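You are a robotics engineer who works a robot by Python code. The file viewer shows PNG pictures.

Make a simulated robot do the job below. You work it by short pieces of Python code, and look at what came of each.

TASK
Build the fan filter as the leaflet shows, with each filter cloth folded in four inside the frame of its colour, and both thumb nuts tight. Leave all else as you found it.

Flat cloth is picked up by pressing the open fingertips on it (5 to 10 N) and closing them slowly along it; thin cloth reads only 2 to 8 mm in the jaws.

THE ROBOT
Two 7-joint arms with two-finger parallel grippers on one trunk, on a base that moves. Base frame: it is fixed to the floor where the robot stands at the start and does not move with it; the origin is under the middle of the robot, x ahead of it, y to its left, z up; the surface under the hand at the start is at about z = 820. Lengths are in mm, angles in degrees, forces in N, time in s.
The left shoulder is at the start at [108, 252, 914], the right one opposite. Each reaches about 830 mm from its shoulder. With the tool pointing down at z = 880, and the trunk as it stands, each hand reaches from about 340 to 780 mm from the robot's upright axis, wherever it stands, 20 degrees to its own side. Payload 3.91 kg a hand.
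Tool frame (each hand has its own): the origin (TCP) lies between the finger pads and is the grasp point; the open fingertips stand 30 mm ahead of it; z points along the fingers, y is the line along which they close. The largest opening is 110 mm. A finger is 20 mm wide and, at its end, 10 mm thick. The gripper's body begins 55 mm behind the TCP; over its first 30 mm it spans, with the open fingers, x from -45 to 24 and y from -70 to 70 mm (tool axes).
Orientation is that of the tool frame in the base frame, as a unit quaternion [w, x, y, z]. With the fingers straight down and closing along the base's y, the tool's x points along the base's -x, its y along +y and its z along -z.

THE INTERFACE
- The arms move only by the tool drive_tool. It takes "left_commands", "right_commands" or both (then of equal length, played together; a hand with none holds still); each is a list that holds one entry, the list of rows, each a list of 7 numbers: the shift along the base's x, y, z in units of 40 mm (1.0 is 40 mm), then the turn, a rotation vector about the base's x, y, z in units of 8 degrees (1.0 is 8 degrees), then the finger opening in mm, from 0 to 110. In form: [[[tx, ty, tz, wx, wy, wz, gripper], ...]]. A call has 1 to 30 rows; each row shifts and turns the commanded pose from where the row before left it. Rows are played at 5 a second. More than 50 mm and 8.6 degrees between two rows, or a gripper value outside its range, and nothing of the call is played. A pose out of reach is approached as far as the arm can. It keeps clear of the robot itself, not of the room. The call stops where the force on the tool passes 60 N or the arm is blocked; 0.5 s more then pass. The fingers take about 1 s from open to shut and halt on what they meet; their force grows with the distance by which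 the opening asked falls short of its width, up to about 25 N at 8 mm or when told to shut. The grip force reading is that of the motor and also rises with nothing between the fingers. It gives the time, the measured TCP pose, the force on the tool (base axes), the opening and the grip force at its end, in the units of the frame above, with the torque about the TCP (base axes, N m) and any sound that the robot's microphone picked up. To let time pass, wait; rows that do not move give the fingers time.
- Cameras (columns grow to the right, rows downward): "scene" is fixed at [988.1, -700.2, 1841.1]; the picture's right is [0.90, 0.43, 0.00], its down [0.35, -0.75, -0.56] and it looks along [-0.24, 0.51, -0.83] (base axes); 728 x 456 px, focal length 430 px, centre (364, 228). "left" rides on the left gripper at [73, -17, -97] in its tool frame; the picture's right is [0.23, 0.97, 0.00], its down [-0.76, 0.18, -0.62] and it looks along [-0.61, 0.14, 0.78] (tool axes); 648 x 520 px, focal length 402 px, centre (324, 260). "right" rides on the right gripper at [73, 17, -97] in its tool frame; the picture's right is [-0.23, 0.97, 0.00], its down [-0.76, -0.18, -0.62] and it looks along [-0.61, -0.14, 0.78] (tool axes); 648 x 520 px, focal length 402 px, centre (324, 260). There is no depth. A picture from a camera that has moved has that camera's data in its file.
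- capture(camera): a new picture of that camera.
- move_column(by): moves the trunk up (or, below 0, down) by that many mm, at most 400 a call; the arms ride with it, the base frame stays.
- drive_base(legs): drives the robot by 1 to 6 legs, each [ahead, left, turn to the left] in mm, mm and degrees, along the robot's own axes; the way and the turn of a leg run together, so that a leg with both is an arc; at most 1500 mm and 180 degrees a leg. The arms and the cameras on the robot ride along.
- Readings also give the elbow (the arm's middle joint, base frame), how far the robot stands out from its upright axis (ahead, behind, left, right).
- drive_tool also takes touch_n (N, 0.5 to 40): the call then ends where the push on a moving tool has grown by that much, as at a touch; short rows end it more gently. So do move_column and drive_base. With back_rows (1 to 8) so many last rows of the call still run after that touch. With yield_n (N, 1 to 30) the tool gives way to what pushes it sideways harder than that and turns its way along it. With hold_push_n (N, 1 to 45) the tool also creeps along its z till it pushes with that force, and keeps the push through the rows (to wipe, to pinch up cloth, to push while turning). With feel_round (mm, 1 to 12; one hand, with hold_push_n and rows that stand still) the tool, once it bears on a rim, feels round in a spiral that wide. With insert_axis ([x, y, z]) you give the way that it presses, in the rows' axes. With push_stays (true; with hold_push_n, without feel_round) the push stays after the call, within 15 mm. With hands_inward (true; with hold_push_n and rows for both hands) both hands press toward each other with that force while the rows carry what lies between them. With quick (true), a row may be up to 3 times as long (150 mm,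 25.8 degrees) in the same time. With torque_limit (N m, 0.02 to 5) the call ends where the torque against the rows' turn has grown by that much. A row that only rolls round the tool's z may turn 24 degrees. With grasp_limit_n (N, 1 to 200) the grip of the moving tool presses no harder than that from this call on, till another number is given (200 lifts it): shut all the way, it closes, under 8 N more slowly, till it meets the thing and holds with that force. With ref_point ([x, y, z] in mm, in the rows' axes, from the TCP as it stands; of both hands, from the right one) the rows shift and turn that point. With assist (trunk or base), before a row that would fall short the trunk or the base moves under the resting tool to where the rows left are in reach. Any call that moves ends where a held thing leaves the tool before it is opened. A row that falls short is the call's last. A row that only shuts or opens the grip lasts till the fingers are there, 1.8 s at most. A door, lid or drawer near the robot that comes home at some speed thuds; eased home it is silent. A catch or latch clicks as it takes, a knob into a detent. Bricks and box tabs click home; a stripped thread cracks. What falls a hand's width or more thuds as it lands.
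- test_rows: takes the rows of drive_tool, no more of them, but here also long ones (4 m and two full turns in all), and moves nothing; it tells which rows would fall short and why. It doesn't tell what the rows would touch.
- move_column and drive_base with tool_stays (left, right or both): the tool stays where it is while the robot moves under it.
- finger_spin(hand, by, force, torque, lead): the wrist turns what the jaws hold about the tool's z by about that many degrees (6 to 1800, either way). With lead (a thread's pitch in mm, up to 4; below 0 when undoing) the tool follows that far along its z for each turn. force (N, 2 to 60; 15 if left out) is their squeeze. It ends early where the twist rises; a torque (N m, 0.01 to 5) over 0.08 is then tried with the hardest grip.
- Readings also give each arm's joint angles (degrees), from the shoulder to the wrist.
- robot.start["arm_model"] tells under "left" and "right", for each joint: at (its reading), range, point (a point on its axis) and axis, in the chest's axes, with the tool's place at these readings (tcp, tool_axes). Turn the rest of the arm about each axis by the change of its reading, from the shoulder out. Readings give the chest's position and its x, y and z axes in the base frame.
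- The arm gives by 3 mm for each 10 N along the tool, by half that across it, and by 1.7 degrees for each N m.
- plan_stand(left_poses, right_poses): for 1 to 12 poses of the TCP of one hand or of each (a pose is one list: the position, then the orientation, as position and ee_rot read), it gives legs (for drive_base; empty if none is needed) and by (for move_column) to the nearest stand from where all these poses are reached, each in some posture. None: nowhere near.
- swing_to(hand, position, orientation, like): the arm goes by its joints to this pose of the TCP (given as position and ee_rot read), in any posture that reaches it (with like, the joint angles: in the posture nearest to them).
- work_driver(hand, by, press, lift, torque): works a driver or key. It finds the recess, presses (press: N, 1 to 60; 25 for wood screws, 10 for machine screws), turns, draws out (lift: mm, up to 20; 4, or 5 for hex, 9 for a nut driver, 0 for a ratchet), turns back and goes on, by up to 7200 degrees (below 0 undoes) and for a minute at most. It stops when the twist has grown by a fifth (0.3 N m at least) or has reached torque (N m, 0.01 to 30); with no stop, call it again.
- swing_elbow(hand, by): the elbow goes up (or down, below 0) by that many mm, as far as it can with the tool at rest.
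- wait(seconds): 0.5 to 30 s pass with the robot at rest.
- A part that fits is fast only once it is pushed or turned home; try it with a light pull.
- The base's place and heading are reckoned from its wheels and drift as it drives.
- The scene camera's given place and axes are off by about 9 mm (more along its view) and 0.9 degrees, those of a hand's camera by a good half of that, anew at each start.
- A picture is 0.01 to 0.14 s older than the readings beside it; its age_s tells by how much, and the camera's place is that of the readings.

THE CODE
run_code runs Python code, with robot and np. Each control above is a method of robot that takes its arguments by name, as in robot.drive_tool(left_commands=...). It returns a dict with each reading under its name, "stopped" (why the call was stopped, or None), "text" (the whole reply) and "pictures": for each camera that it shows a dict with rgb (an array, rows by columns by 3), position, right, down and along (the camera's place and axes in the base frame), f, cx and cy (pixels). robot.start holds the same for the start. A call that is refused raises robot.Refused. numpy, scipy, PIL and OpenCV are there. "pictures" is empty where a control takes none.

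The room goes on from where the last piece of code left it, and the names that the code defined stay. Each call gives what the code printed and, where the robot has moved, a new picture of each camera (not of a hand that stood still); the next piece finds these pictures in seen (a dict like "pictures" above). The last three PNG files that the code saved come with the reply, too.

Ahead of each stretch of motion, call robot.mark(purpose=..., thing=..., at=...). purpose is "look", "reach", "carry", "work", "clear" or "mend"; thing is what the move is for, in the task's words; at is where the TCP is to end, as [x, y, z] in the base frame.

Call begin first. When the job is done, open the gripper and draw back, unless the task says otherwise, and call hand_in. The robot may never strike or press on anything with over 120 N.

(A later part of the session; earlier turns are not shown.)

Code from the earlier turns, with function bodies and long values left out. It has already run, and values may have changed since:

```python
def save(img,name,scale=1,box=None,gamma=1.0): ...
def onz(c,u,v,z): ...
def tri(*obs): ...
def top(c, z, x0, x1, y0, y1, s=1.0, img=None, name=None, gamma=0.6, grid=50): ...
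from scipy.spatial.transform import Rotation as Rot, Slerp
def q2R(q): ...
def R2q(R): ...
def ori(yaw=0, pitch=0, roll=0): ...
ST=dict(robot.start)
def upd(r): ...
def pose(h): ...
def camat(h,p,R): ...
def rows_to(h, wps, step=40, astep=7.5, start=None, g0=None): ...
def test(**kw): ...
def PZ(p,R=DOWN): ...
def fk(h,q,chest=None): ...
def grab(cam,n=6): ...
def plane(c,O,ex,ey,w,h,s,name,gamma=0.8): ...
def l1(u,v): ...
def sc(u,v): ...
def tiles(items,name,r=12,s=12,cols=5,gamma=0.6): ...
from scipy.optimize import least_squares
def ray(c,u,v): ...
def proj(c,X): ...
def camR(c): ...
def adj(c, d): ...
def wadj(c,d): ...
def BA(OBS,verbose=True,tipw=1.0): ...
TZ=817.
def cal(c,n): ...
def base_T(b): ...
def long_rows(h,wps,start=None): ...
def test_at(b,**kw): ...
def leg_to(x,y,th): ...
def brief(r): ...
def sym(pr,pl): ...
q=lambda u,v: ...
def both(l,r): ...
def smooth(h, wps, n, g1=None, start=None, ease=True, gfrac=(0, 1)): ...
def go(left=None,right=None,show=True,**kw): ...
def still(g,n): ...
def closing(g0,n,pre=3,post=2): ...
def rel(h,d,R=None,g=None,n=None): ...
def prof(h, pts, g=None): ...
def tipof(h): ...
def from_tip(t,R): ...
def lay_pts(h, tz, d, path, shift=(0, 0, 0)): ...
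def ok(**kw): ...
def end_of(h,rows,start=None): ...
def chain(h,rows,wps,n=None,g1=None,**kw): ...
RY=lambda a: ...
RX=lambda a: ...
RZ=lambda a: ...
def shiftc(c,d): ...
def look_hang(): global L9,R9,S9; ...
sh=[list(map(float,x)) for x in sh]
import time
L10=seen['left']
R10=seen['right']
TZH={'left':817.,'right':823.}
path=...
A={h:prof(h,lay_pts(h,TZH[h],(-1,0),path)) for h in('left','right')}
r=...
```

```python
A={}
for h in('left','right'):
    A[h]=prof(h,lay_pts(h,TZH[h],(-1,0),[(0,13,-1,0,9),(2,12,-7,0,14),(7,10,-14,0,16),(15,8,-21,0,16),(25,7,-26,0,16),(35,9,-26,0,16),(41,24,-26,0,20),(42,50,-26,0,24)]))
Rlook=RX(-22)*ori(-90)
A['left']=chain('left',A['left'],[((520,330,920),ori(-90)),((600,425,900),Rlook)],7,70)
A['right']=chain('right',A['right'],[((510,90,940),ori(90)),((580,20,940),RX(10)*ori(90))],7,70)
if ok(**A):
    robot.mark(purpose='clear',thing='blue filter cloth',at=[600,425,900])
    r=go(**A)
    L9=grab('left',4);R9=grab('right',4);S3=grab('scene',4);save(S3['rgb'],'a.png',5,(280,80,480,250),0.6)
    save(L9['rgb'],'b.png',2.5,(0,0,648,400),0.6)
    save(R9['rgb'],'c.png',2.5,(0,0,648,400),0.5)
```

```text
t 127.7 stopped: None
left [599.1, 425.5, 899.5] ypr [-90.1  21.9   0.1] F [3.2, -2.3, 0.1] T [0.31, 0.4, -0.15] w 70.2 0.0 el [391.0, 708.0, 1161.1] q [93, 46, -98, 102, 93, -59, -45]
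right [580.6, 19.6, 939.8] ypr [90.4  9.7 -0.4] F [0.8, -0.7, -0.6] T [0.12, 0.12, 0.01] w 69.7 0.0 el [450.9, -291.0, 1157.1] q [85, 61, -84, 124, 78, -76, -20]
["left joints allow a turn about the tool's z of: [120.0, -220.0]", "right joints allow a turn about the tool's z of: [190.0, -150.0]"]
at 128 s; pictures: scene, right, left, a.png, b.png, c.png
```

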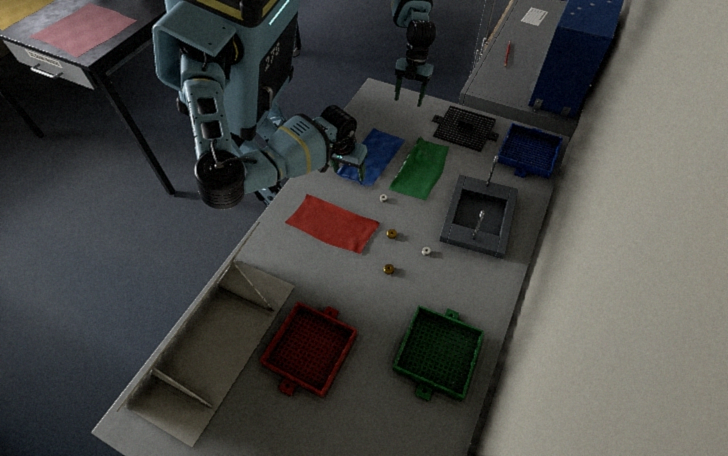

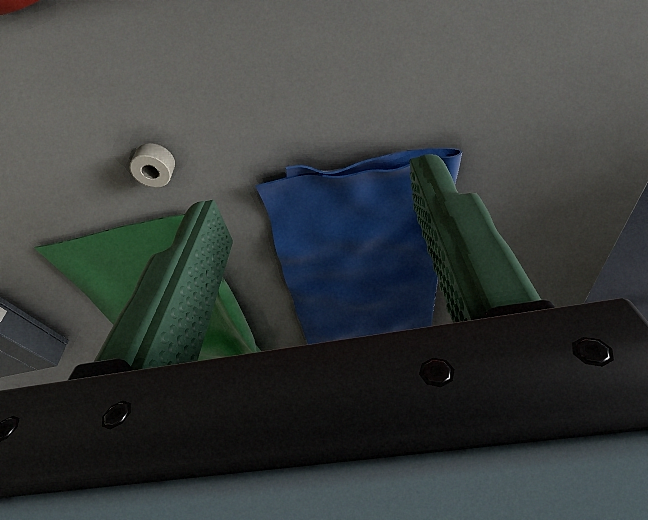

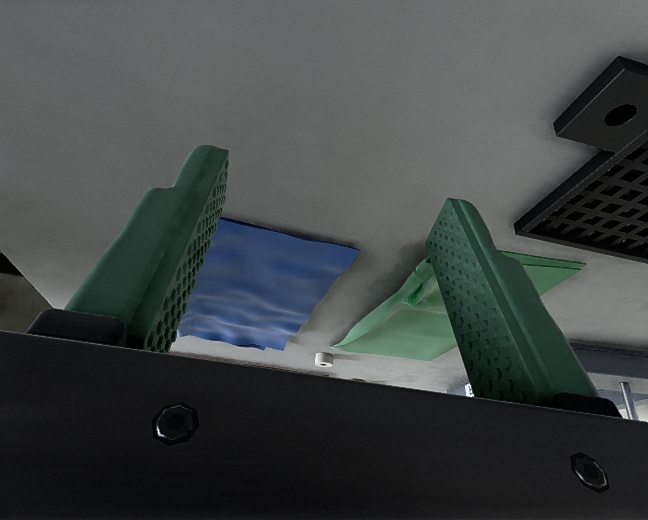

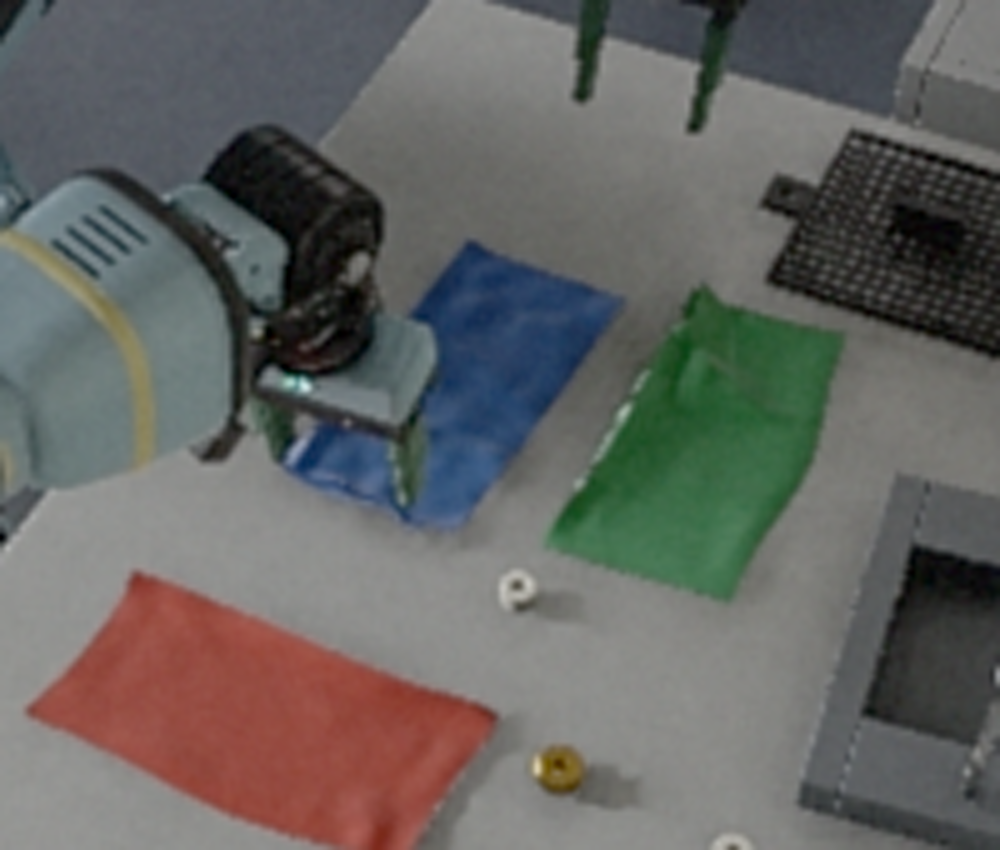

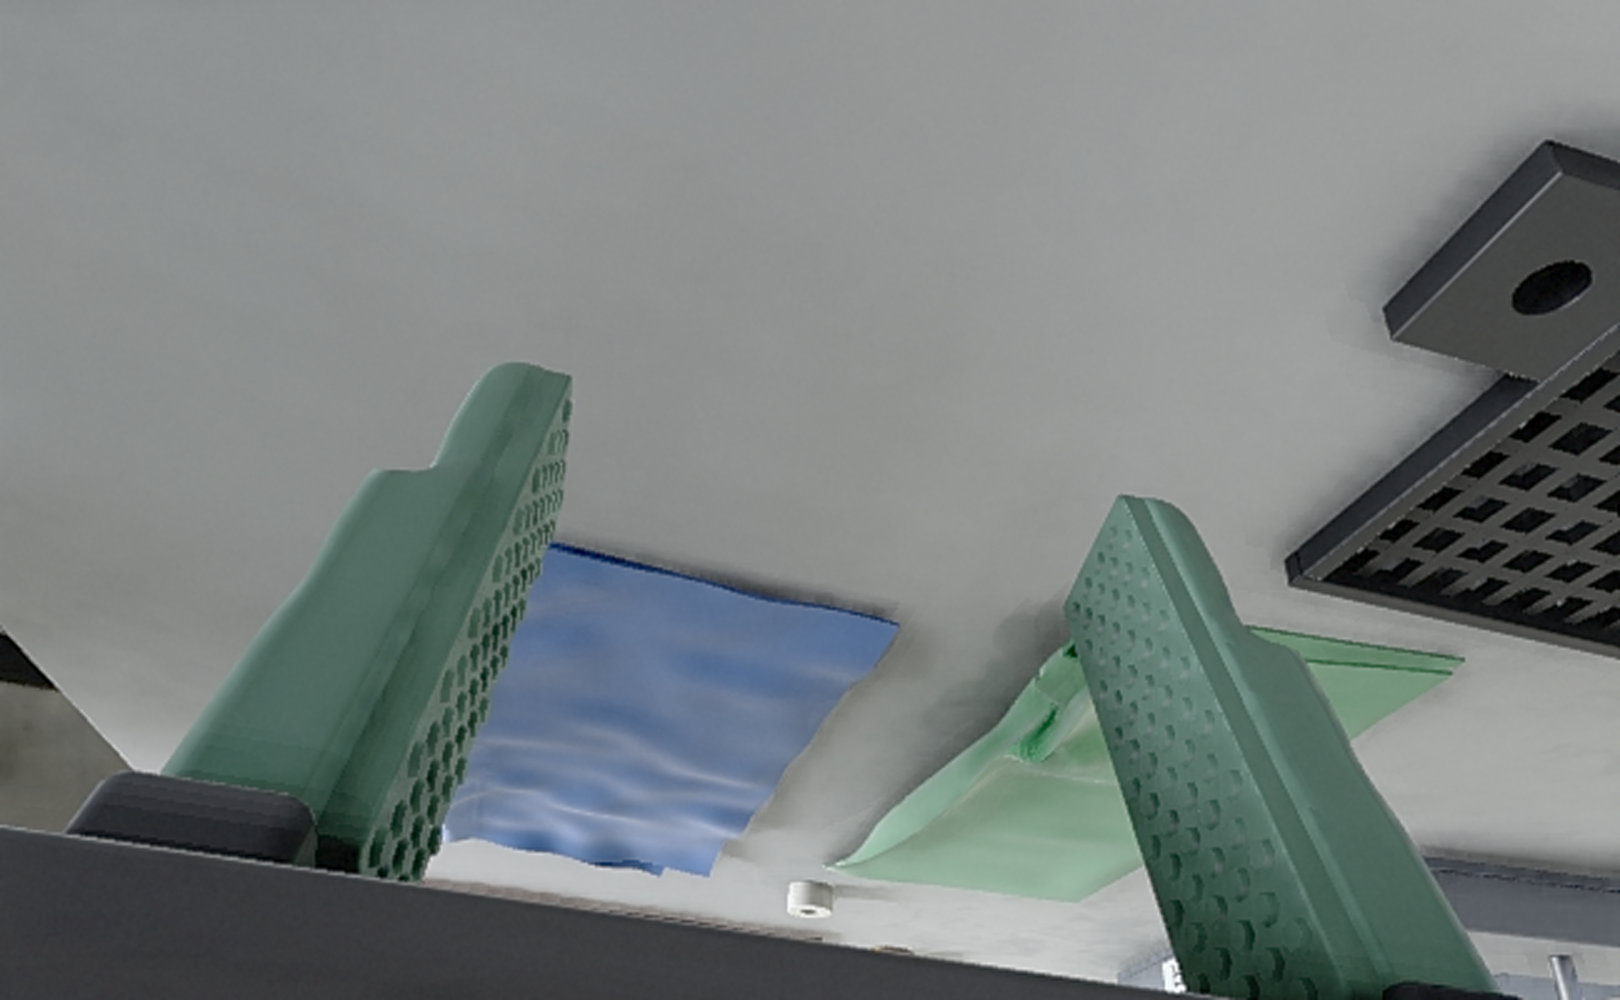

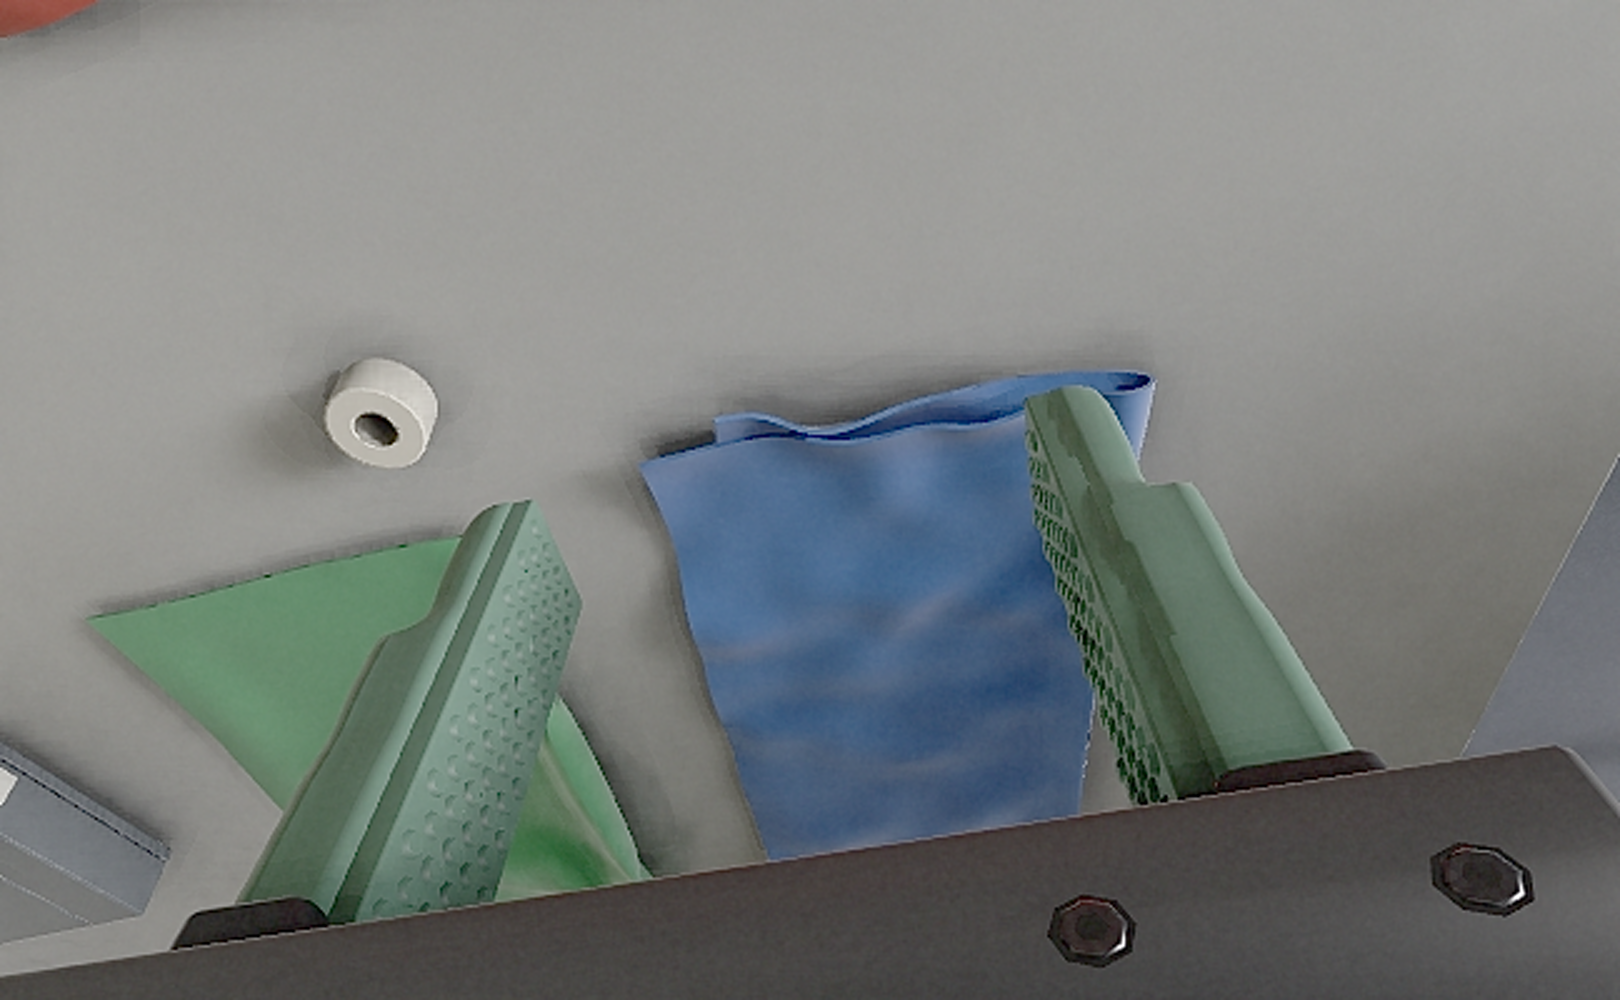

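```python
L9=grab('left',10);R9=grab('right',10);S3=grab('scene',8)
save(L9['rgb'],'a.png',9,(205,200,375,290),0.5)
save(R9['rgb'],'b.png',7,(245,130,475,220),0.45)
top(cal(S3,'scene'),TZ+1,350,1130,-620,600,1.2,None,'c.png',0.6);
print(r['text'])
cl=cal(L9,'left');cr=cal(R9,'right')
print([onz(cr,u/2.5,v/2.5,827).round(0) for u,v in[(643,465),(718,415),(1156,378)]])
print([onz(cl,u/2.5,v/2.5,821).round(0) for u,v in[(898,624),(730,590),(552,545),(710,876),(662,875)]])
```

```text
t: 127.7
left_position: [599.1, 425.5, 899.5]
left_ee_rot: [0.135, 0.695, 0.694, -0.134]
left_ft_force: [3.2, -2.3, 0.1]
left_ft_torque: [0.31, 0.4, -0.15]
left_grip_width: 70.2
left_grip_force: 0.0
left_joint angles: [93.2, 46.0, -98.0, 102.2, 93.1, -58.8, -45.2]
left_elbow: [391.0, 708.0, 1161.1]
right_position: [580.6, 19.6, 939.8]
right_ee_rot: [-0.062, 0.707, -0.702, -0.057]
right_ft_force: [0.8, -0.7, -0.6]
right_ft_torque: [0.12, 0.12, 0.01]
right_grip_width: 69.7
right_grip_force: 0.0
right_joint angles: [85.3, 60.9, -83.7, 124.3, 77.7, -76.5, -20.1]
right_elbow: [450.9, -291.0, 1157.1]
left joints allow a turn about the tool's z of: [120.0, -220.0]
right joints allow a turn about the tool's z of: [190.0, -150.0]
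trunk travel left (down, up): [-475.0, 39.0]
robot x, y, heading: [175.4, 206.5, 7.5]
stands out: [520.0, 280.0, 540.0, 600.0]
chest position: [188.9, 207.2, 1226.7]
chest axes: [[0.9526, 0.1232, -0.2781], [-0.1282, 0.9917, 0.0], [0.2758, 0.0357, 0.9605]]
[array([627.,  71., 827.]), array([605.,  61., 827.]), array([505.,  74., 827.])]
[array([639., 304., 821.]), array([595., 305., 821.]), array([551., 311., 821.]), array([621.,  44., 821.]), array([599.,  34., 821.])]
at 128 s; pictures: a.png, b.png, c.png
```

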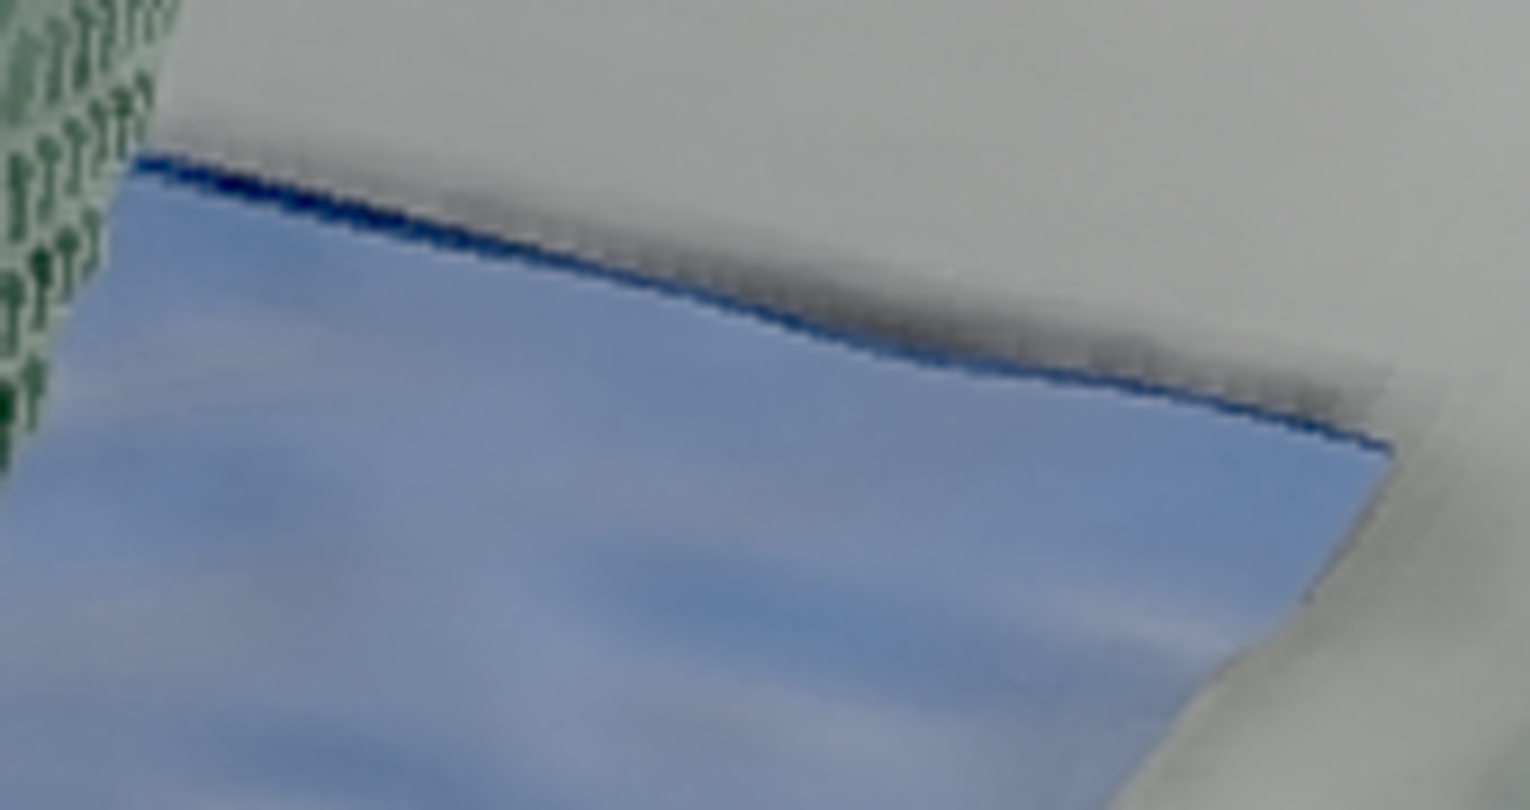

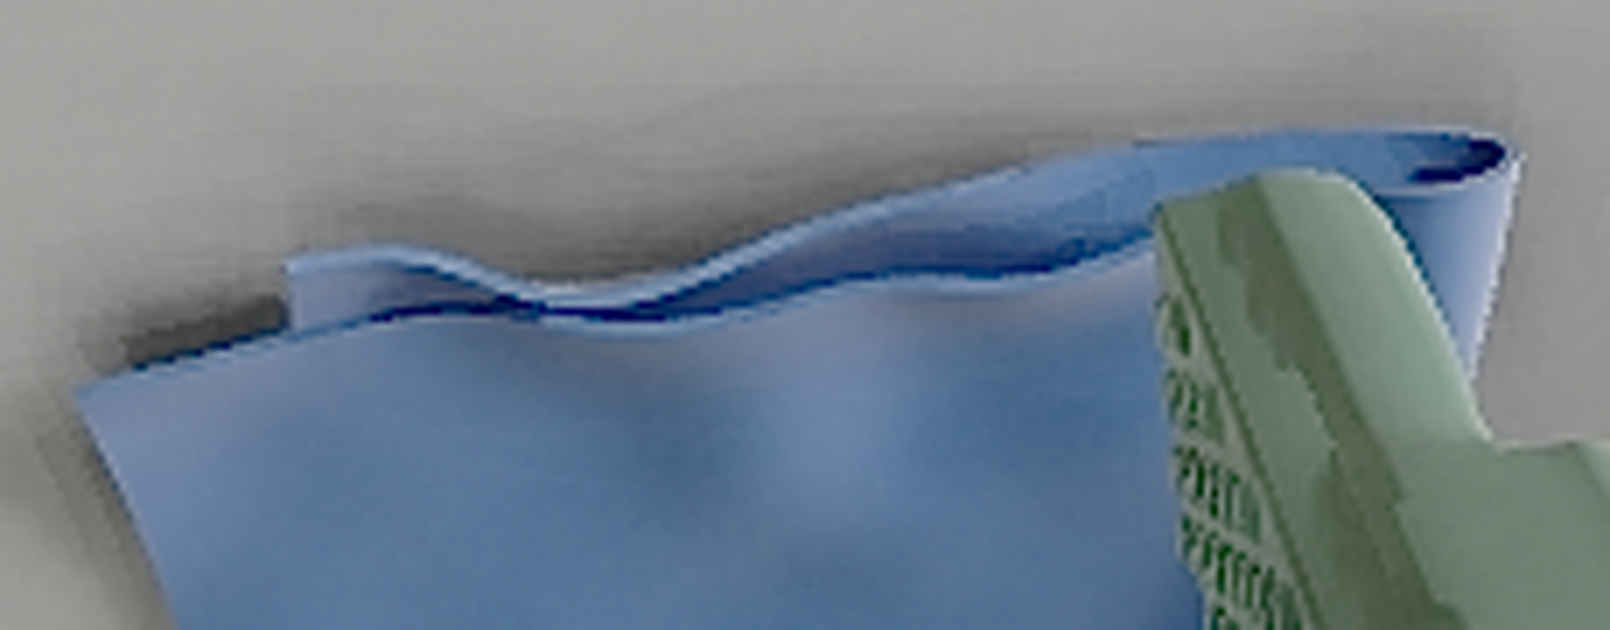

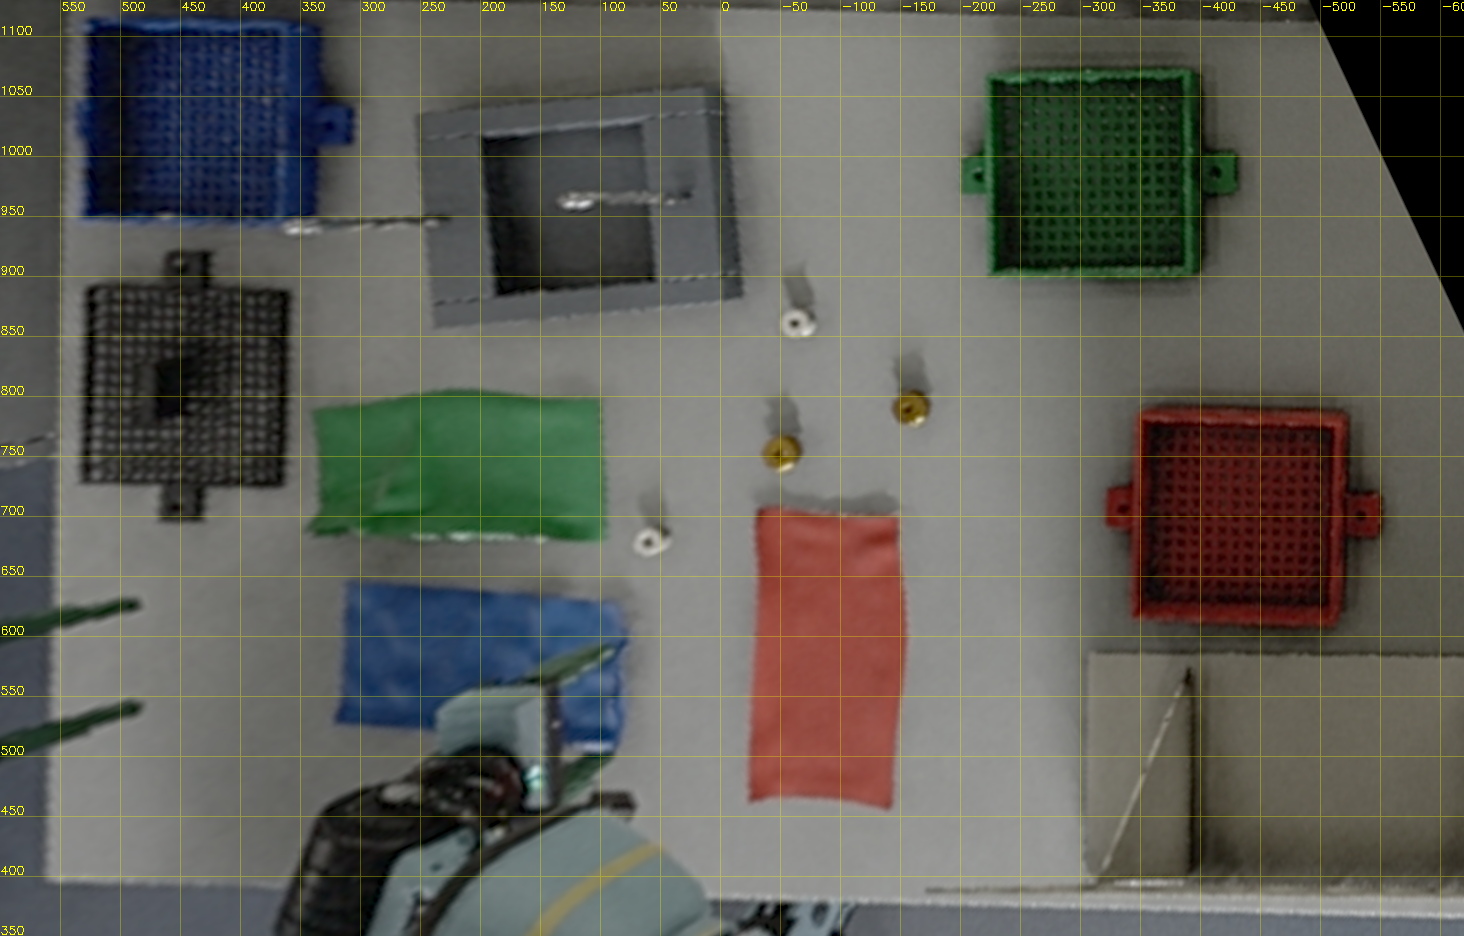

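```python
def chest_at(b):
    cur=ST['robot x, y, heading'];D=RZ(b[2]-cur[2])
    cp=D.apply(np.array(ST['chest position'])-[cur[0],cur[1],0])+[b[0],b[1],0]
    return cp,D.as_matrix()@np.array(ST['chest axes']).T
def swivel(pts):
    s,e,w=pts[1],pts[3],pts[5];a=(w-s)/np.linalg.norm(w-s);up=np.array([0,0,1.])-a*a[2];up/=np.linalg.norm(up)
    v=(e-s)-a*((e-s)@a);return np.degrees(np.arcsin(v@up/np.linalg.norm(v)))
def ik(h,p,R,sw,chest=None,q0=None):
    q0=np.array([100,30,-95,90,80,-80,20.]) if q0 is None else np.array(q0,float)
    def f(q):
        t,Rt,pts=fk(h,q,chest)
        return np.r_[t-p,Rot.from_matrix(Rt@R.as_matrix().T).as_rotvec(degrees=True)*3,(swivel(pts)-sw)*.3,(q-q0)*.002]
    o=least_squares(f,q0);t,Rt,pts=fk(h,o.x,chest)
    return o.x.round(0),pts[3].round(0),round(float(np.linalg.norm(t-p)),1),pts
def leaf_clear(pts):
    # least distance of upper arm / forearm axis from the leaflet
    O=np.array([393,-300,820.]);e1=np.array([0,-1,0.]);e2=np.array([.5,0,.866]);out=[]
    for a,b in((1,3),(3,4),(4,5)):
        X=pts[a]+np.linspace(0,1,20)[:,None]*(pts[b]-pts[a]);D=X-O
        u=np.clip(D@e1,0,440);v=np.clip(D@e2,0,303);out.append(np.linalg.norm(D-u[:,None]*e1-v[:,None]*e2,axis=1).min().round(0))
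    return [float(x) for x in out]
for h in('left','right'): print(h,'swivel now',swivel(fk(h,ST[h+'_joint angles'])[2]))
for q in([97,14,-111,106,74,-71,69],[87,54,-102,125,64,-75,-6],[101,26,-91,70,79,-80,-36],[77,39,-104,140,43,-90,22],[104,39,-80,109,91,-99,-13],[122.6,46.7,-73.6,101.3,108,-115.2,60.4]): print(swivel(fk('right',q)[2]).round(0),end=' ')
print()
CH=chest_at((345,30,0))
for nm,p,yaw in[('red',(787,-437,860),-91),('red',(787,-437,860),89),('green',(902,-312,860),-91),('green',(902,-312,860),89),('place hi',(873,97,1020),95),('place lo',(873,97,893),95),('place hi',(873,97,1020),-85)]:
    for sw in(0,25,50):
        q,e,err,pts=ik('right',np.array(p,float),ori(yaw),sw,CH,[100,30,-95,90,80,-80,60-yaw]);print(nm,yaw,sw,q,e,err,leaf_clear(pts))
```

```text
left swivel now 4.75939561211286
right swivel now -2.355667231882741
8.0 5.0 0.0 -9.0 -7.0 -11.0 
red -91 0 [ 65.  67. -66.  91.  75. -76. 113.] [ 501. -520. 1130.] 0.0 [65.0, 32.0, 56.0]
red -91 25 [ 109.   66. -124.   91.   91.  -58.  115.] [ 536. -517. 1211.] 0.0 [129.0, 108.0, 112.0]
red -91 50 [ 129.   52. -160.   91.  111.  -40.  111.] [ 583. -480. 1278.] 0.0 [178.0, 172.0, 170.0]
red 89 0 [ 65.  67. -66.  91.  75. -76. -67.] [ 501. -520. 1130.] 0.0 [65.0, 32.0, 56.0]
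red 89 25 [ 109.   66. -124.   91.   91.  -58.  -65.] [ 536. -517. 1211.] 0.0 [129.0, 108.0, 112.0]
red 89 50 [ 129.   52. -160.   91.  111.  -40.  -69.] [ 583. -480. 1278.] 0.0 [178.0, 172.0, 170.0]
green -91 0 [ 86.  42. -86.  70.  79. -76. 119.] [ 627. -426. 1131.] 0.0 [74.0, 96.0, 180.0]
green -91 25 [ 104.   39. -119.   70.   99.  -61.  119.] [ 649. -415. 1195.] 0.0 [122.0, 154.0, 209.0]
green -91 50 [ 116.   30. -147.   70.  123.  -47.  113.] [ 673. -377. 1247.] 0.0 [153.0, 208.0, 241.0]
green 89 0 [ 86.  42. -86.  70.  79. -76. -61.] [ 627. -426. 1131.] 0.0 [74.0, 96.0, 180.0]
green 89 25 [ 104.   39. -119.   70.   99.  -61.  -61.] [ 650. -415. 1195.] 0.0 [122.0, 154.0, 209.0]
green 89 50 [ 116.   30. -147.   70.  124.  -47.  -67.] [ 673. -376. 1247.] 0.0 [153.0, 208.0, 241.0]
place hi 95 0 [105.  -5. -91.  57.  89. -89. -32.] [ 706. -162. 1215.] 0.0 [173.0, 250.0, 341.0]
place hi 95 25 [ 117.   -8. -112.   57.  112.  -77.  -35.] [ 700. -152. 1269.] 0.0 [194.0, 285.0, 362.0]
place hi 95 50 [ 126.  -14. -132.   57.  136.  -67.  -42.] [ 683. -123. 1313.] 0.0 [212.0, 322.0, 387.0]
place lo 95 0 [ 94.  -8. -97.  50.  84. -78. -36.] [ 694. -146. 1149.] 0.0 [155.0, 225.0, 318.0]
place lo 95 25 [ 104.  -11. -118.   50.  107.  -67.  -37.] [ 697. -132. 1193.] 0.0 [174.0, 253.0, 335.0]
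place lo 95 50 [ 112.  -18. -139.   50.  132.  -58.  -43.] [ 689. -104. 1229.] 0.0 [193.0, 284.0, 356.0]
place hi -85 0 [105.  -5. -91.  57.  89. -89. 148.] [ 706. -162. 1215.] 0.0 [173.0, 250.0, 341.0]
place hi -85 25 [ 117.   -8. -112.   57.  112.  -77.  145.] [ 700. -152. 1269.] 0.0 [194.0, 285.0, 362.0]
place hi -85 50 [ 126.  -14. -132.   57.  136.  -67.  138.] [ 683. -123. 1313.] 0.0 [212.0, 322.0, 387.0]
at 128 s; pictures: none, as the robot has not moved
```

```python
TB=base_T((345,30,0))
pl,Rl=TB((840,270,1080),ori(-90));pr,Rr_=TB((770,-250,1100),ori(-60))
A={'left':smooth('left',[((610,450,980),RX(-10)*ori(-90)),(pl,Rl)],22,60),
   'right':smooth('right',[((600,0,1060),ori(50)),(pr,Rr_)],22,40)}
if ok(**A):
    robot.mark(purpose='reach',thing='red frame',at=[770,-250,1100])
    r=go(**A)
    pts=fk('right',ST['right_joint angles'],chest_at((345,30,0)))[2];print(pts.round(0),leaf_clear(pts))
```

```text
t 132.7 stopped: None
left [635.1, 508.8, 1079.5] ypr [-82.7   0.2  -0.3] F [2.0, -1.6, 1.1] T [0.23, 0.26, 0.0] w 60.3 0.1 el [397.1, 705.9, 1265.1] q [116, 45, -96, 98, 98, -90, -38]
right [633.5, -16.1, 1100.0] ypr [-52.6  -0.1  -0.1] F [-1.7, 1.3, -0.2] T [-0.14, -0.24, 0.03] w 40.7 0.1 el [477.8, -274.0, 1223.0] q [104, 57, -76, 114, 94, -102, 117]
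["left joints allow a turn about the tool's z of: [130.0, -210.0]", "right joints allow a turn about the tool's z of: [50.0, -290.0]"]
[[ 377. -153. 1223.]
 [ 377. -223. 1223.]
 [ 431. -307. 1221.]
 [ 583. -486. 1223.]
 [ 660. -422. 1247.]
 [ 770. -250. 1291.]
 [ 770. -250. 1236.]] [141.0, 146.0, 200.0]
at 133 s; pictures: scene, right, left
```

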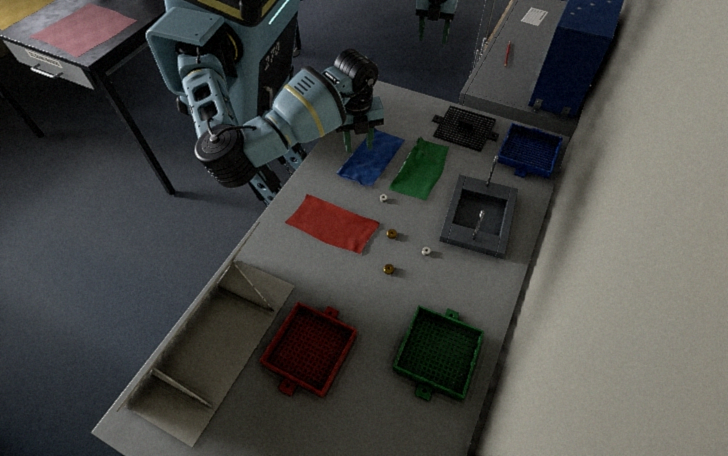

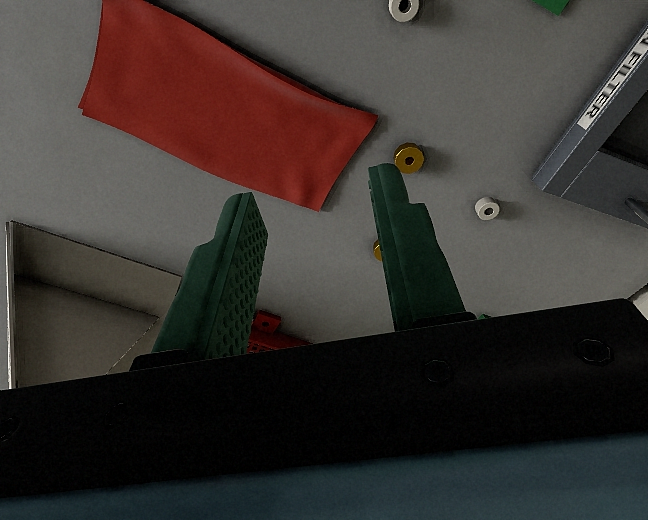

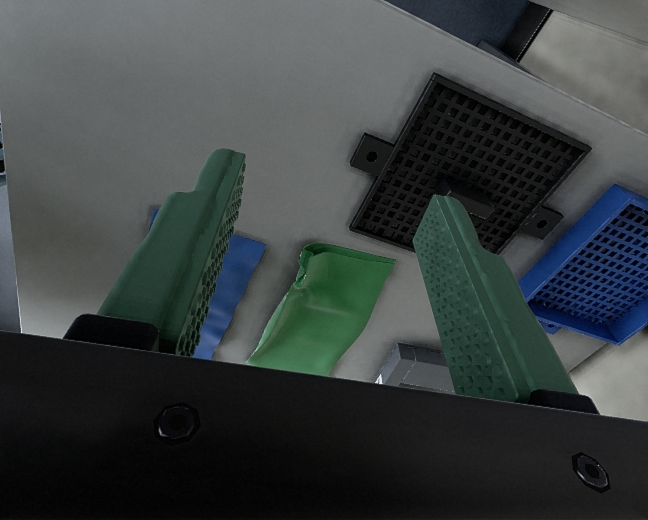

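```python
L11=grab('left',4);R11=grab('right',4)
robot.mark(purpose='reach',thing='red frame',at=[765,-250,1100])
r=upd(robot.drive_base(legs=[leg_to(342,30,0)]));brief(r);print(r['robot x, y, heading'])
L12=grab('left',6);R12=grab('right',6)
top(cal(L12,'left'),TZ+2,600,1130,-120,400,2,None,'a.png',0.7);
top(cal(R12,'right'),TZ+7,550,1130,-620,-60,2,None,'b.png',0.6);
```

```text
t 135.1 stopped: None
left [832.9, 272.4, 1079.7] ypr [-90.2   0.2  -0.1] F [1.7, -1.9, 1.0] T [0.27, 0.22, 0.01] w 60.3 0.0 el [623.0, 497.9, 1264.9] q [116, 45, -96, 98, 98, -90, -38]
right [762.7, -247.9, 1100.8] ypr [-60.1  -0.    0. ] F [-0.9, 1.1, -0.4] T [-0.11, -0.14, 0.03] w 40.7 0.0 el [576.1, -484.0, 1222.9] q [104, 57, -76, 114, 94, -102, 117]
[337.9, 28.7, -0.3]
at 135 s; pictures: scene, right, left, a.png, b.png
```

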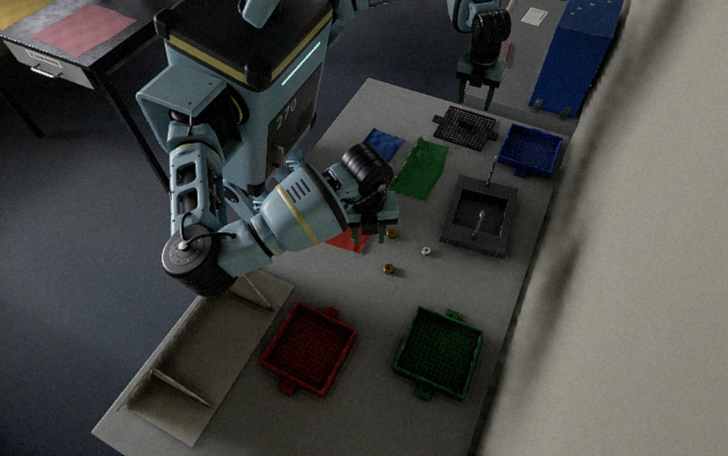

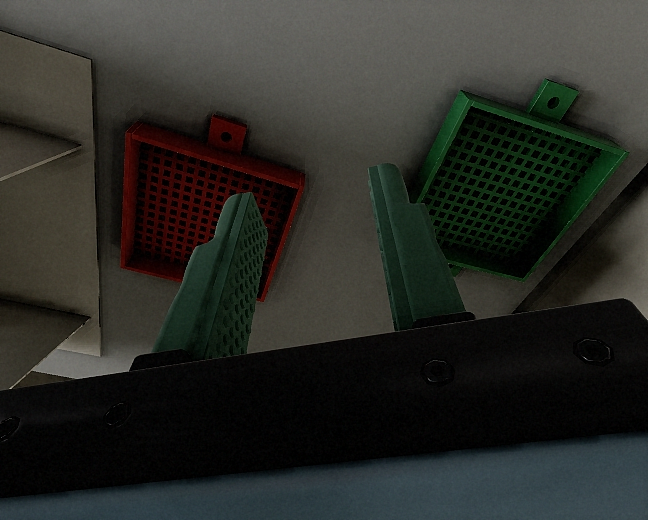

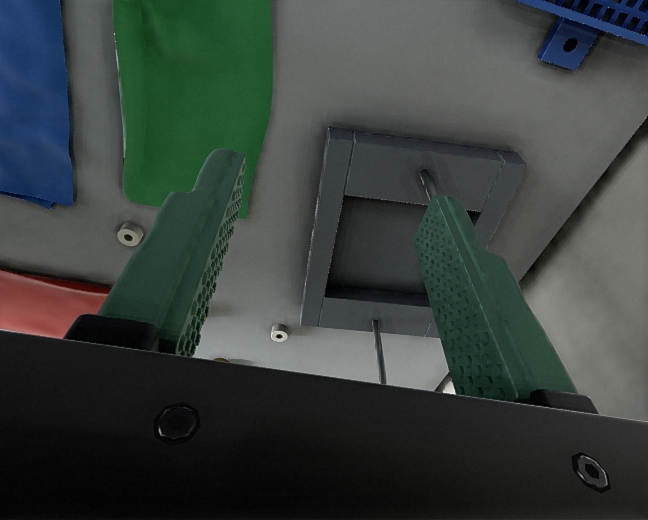

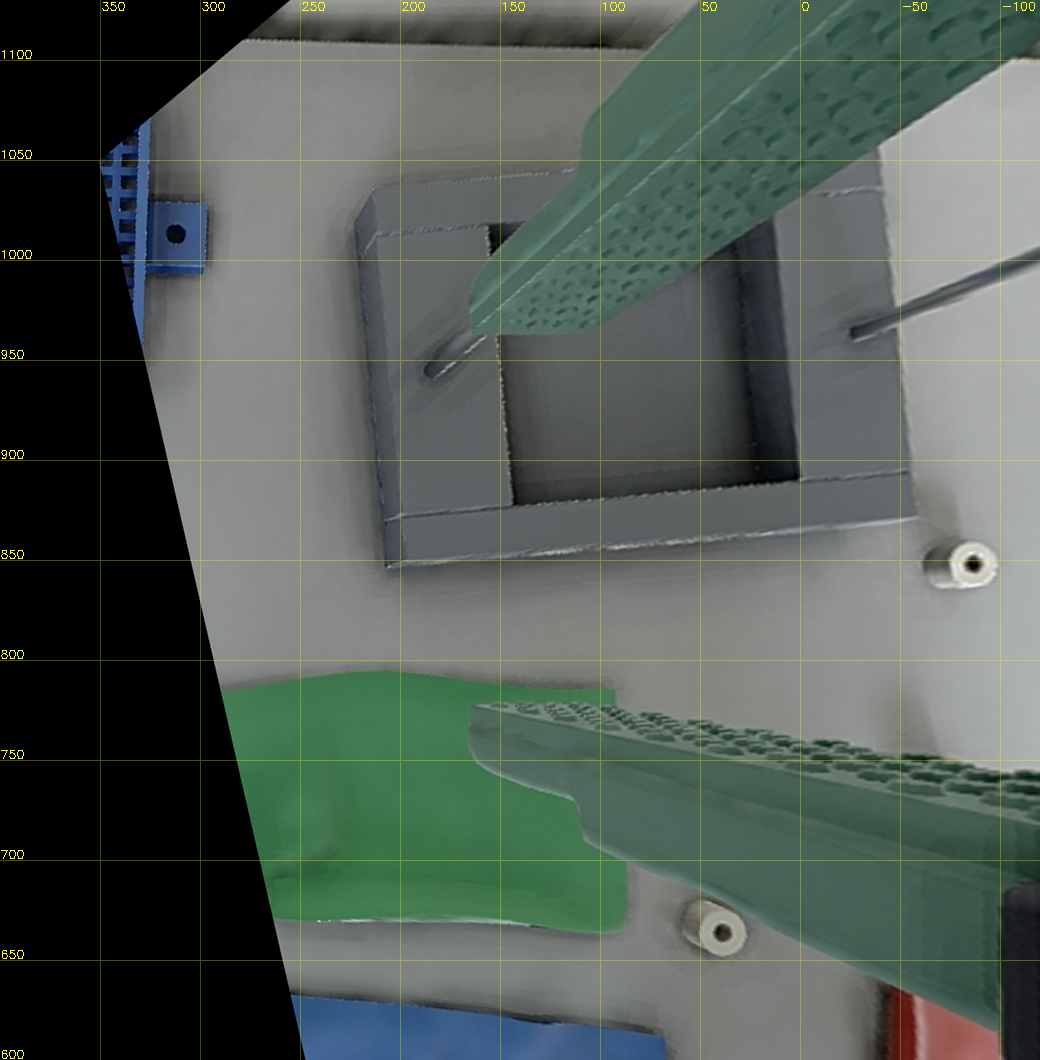

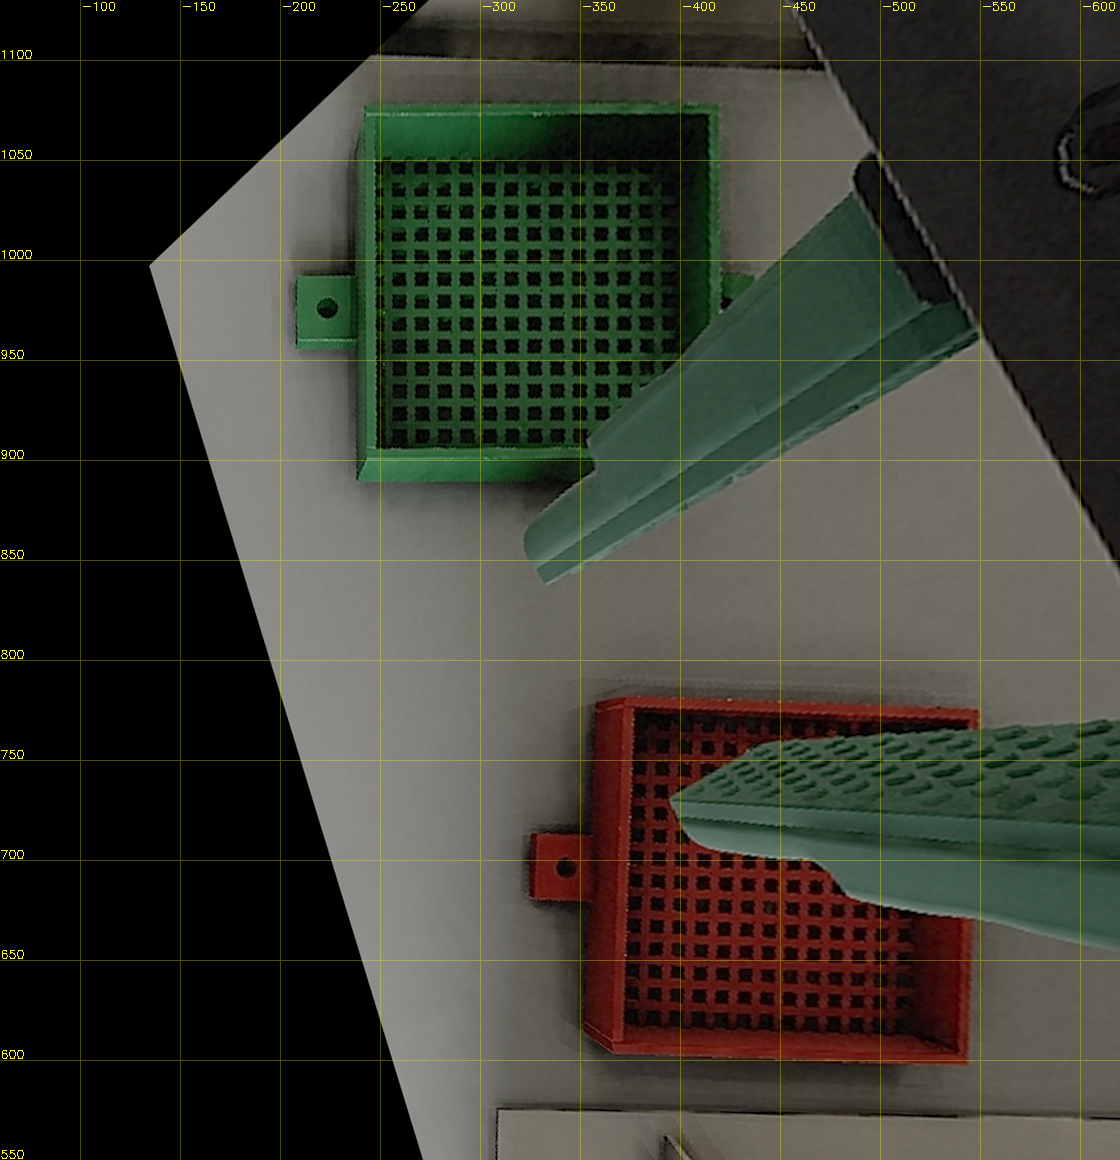

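```python
robot.mark(purpose='reach',thing='red frame',at=[771,-440,1000])
r=upd(robot.swing_elbow(hand='right',by=160));brief(r)
def armstate(h='right'):
    pts=fk(h,ST[h+'_joint angles'])[2];print('swivel',swivel(pts).round(0),'leaflet',leaf_clear(pts))
armstate()
A=smooth('right',[((770,-420,1080),ori(-88)),((771,-440,1010),ori(-92))],7,30)
if ok(right=A):
    r=go(right=A);armstate()
```

```text
t 137.3 stopped: None
left [834.1, 270.9, 1079.2] ypr [-90.2   0.2  -0.2] F [2.0, -1.5, 1.0] T [0.22, 0.26, 0.01] w 60.3 0.0 el [624.1, 497.0, 1267.1] q [117, 45, -97, 98, 98, -90, -38]
right [763.7, -249.2, 1100.0] ypr [-60.  -0.   0.] F [-0.9, 1.0, -0.2] T [-0.1, -0.14, 0.02] w 40.7 0.0 el [551.0, -455.1, 1379.1] q [152, 48, -137, 114, 114, -71, 109]
swivel 29.0 leaflet [221.0, 289.0, 286.0]
t 139.3 stopped: None
left [833.7, 271.1, 1079.4] ypr [-90.2   0.2  -0.2] F [1.9, -1.9, 0.9] T [0.27, 0.24, 0.0] w 60.3 0.0 el [624.1, 497.0, 1265.0] q [116, 45, -96, 98, 98, -90, -38]
right [770.9, -439.9, 1010.3] ypr [-91.9  -0.2   0.2] F [-1.1, 1.6, 0.3] T [-0.19, -0.17, 0.03] w 30.8 0.0 el [482.1, -535.1, 1255.1] q [130, 74, -123, 100, 95, -79, 116]
["right joints allow a turn about the tool's z of: [50.0, -280.0]"]
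swivel 11.0 leaflet [184.0, 161.0, 162.0]
at 139 s; pictures: scene, right
```

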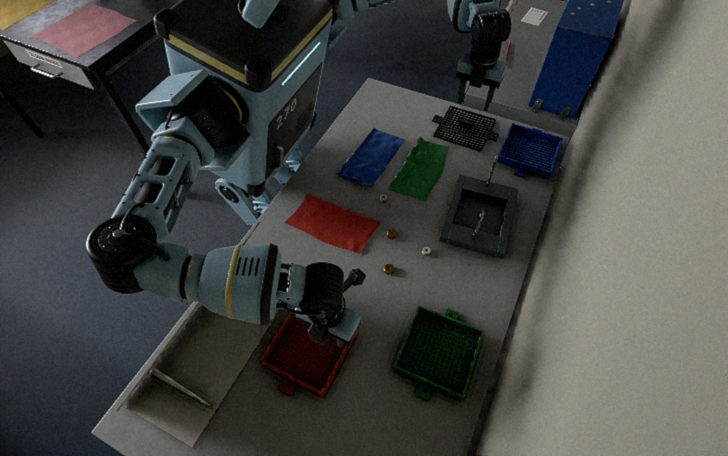

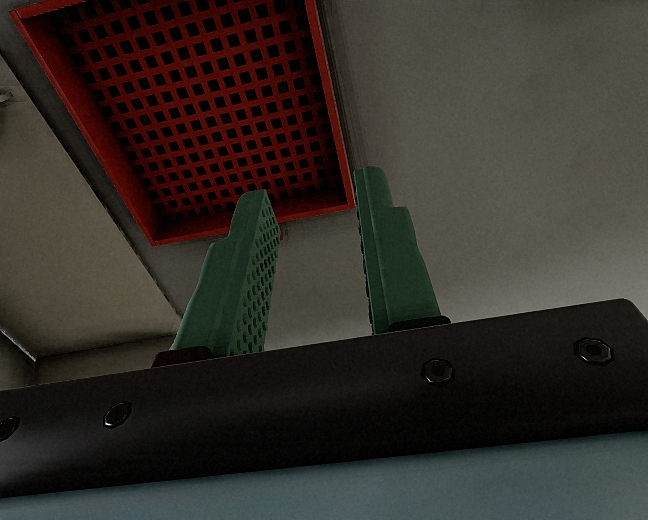

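```python
R13=grab('right',8)
save(R13['rgb'],'a.png',3.5,(0,0,400,280),0.45)
save(R12['rgb'],'b.png',2.8,(100,60,648,320),0.5)
q0=np.array(ST['right_joint angles'])
for sw in(30,38):
    q,e,err,pts=ik('right',np.array([771,-440,900.]),ori(-92),sw,None,q0);print(q,e,err,leaf_clear(pts))
    for t in(.25,.5,.75):
        tt,Rt,pp=fk('right',q0+(q-q0)*t);print('  ',tt.round(0),(Rot.from_matrix(Rt)*ori(-92).inv()).as_rotvec(degrees=True).round(1),leaf_clear(pp))
```

```text
[ 126.   66. -142.   95.   97.  -57.  116.] [ 522. -517. 1255.] 0.0 [174.0, 139.0, 138.0]
   [ 773. -438.  980.] [ 0.6  0.4 -0.2] [181.0, 154.0, 155.0]
   [ 772. -437.  951.] [ 0.7  0.7 -0.5] [178.0, 148.0, 147.0]
   [ 770. -439.  922.] [ 0.6  0.9 -0.8] [175.0, 141.0, 140.0]
[ 133.   61. -153.   95.  102.  -51.  115.] [ 536. -506. 1279.] 0.0 [189.0, 160.0, 156.0]
   [ 775. -432.  979.] [0.9 0.3 0.5] [184.0, 159.0, 159.0]
   [ 776. -429.  950.] [1.2 0.5 0.4] [186.0, 158.0, 157.0]
   [ 775. -433.  923.] [0.8 0.4 0. ] [187.0, 158.0, 156.0]
at 139 s; pictures: a.png, b.png
```

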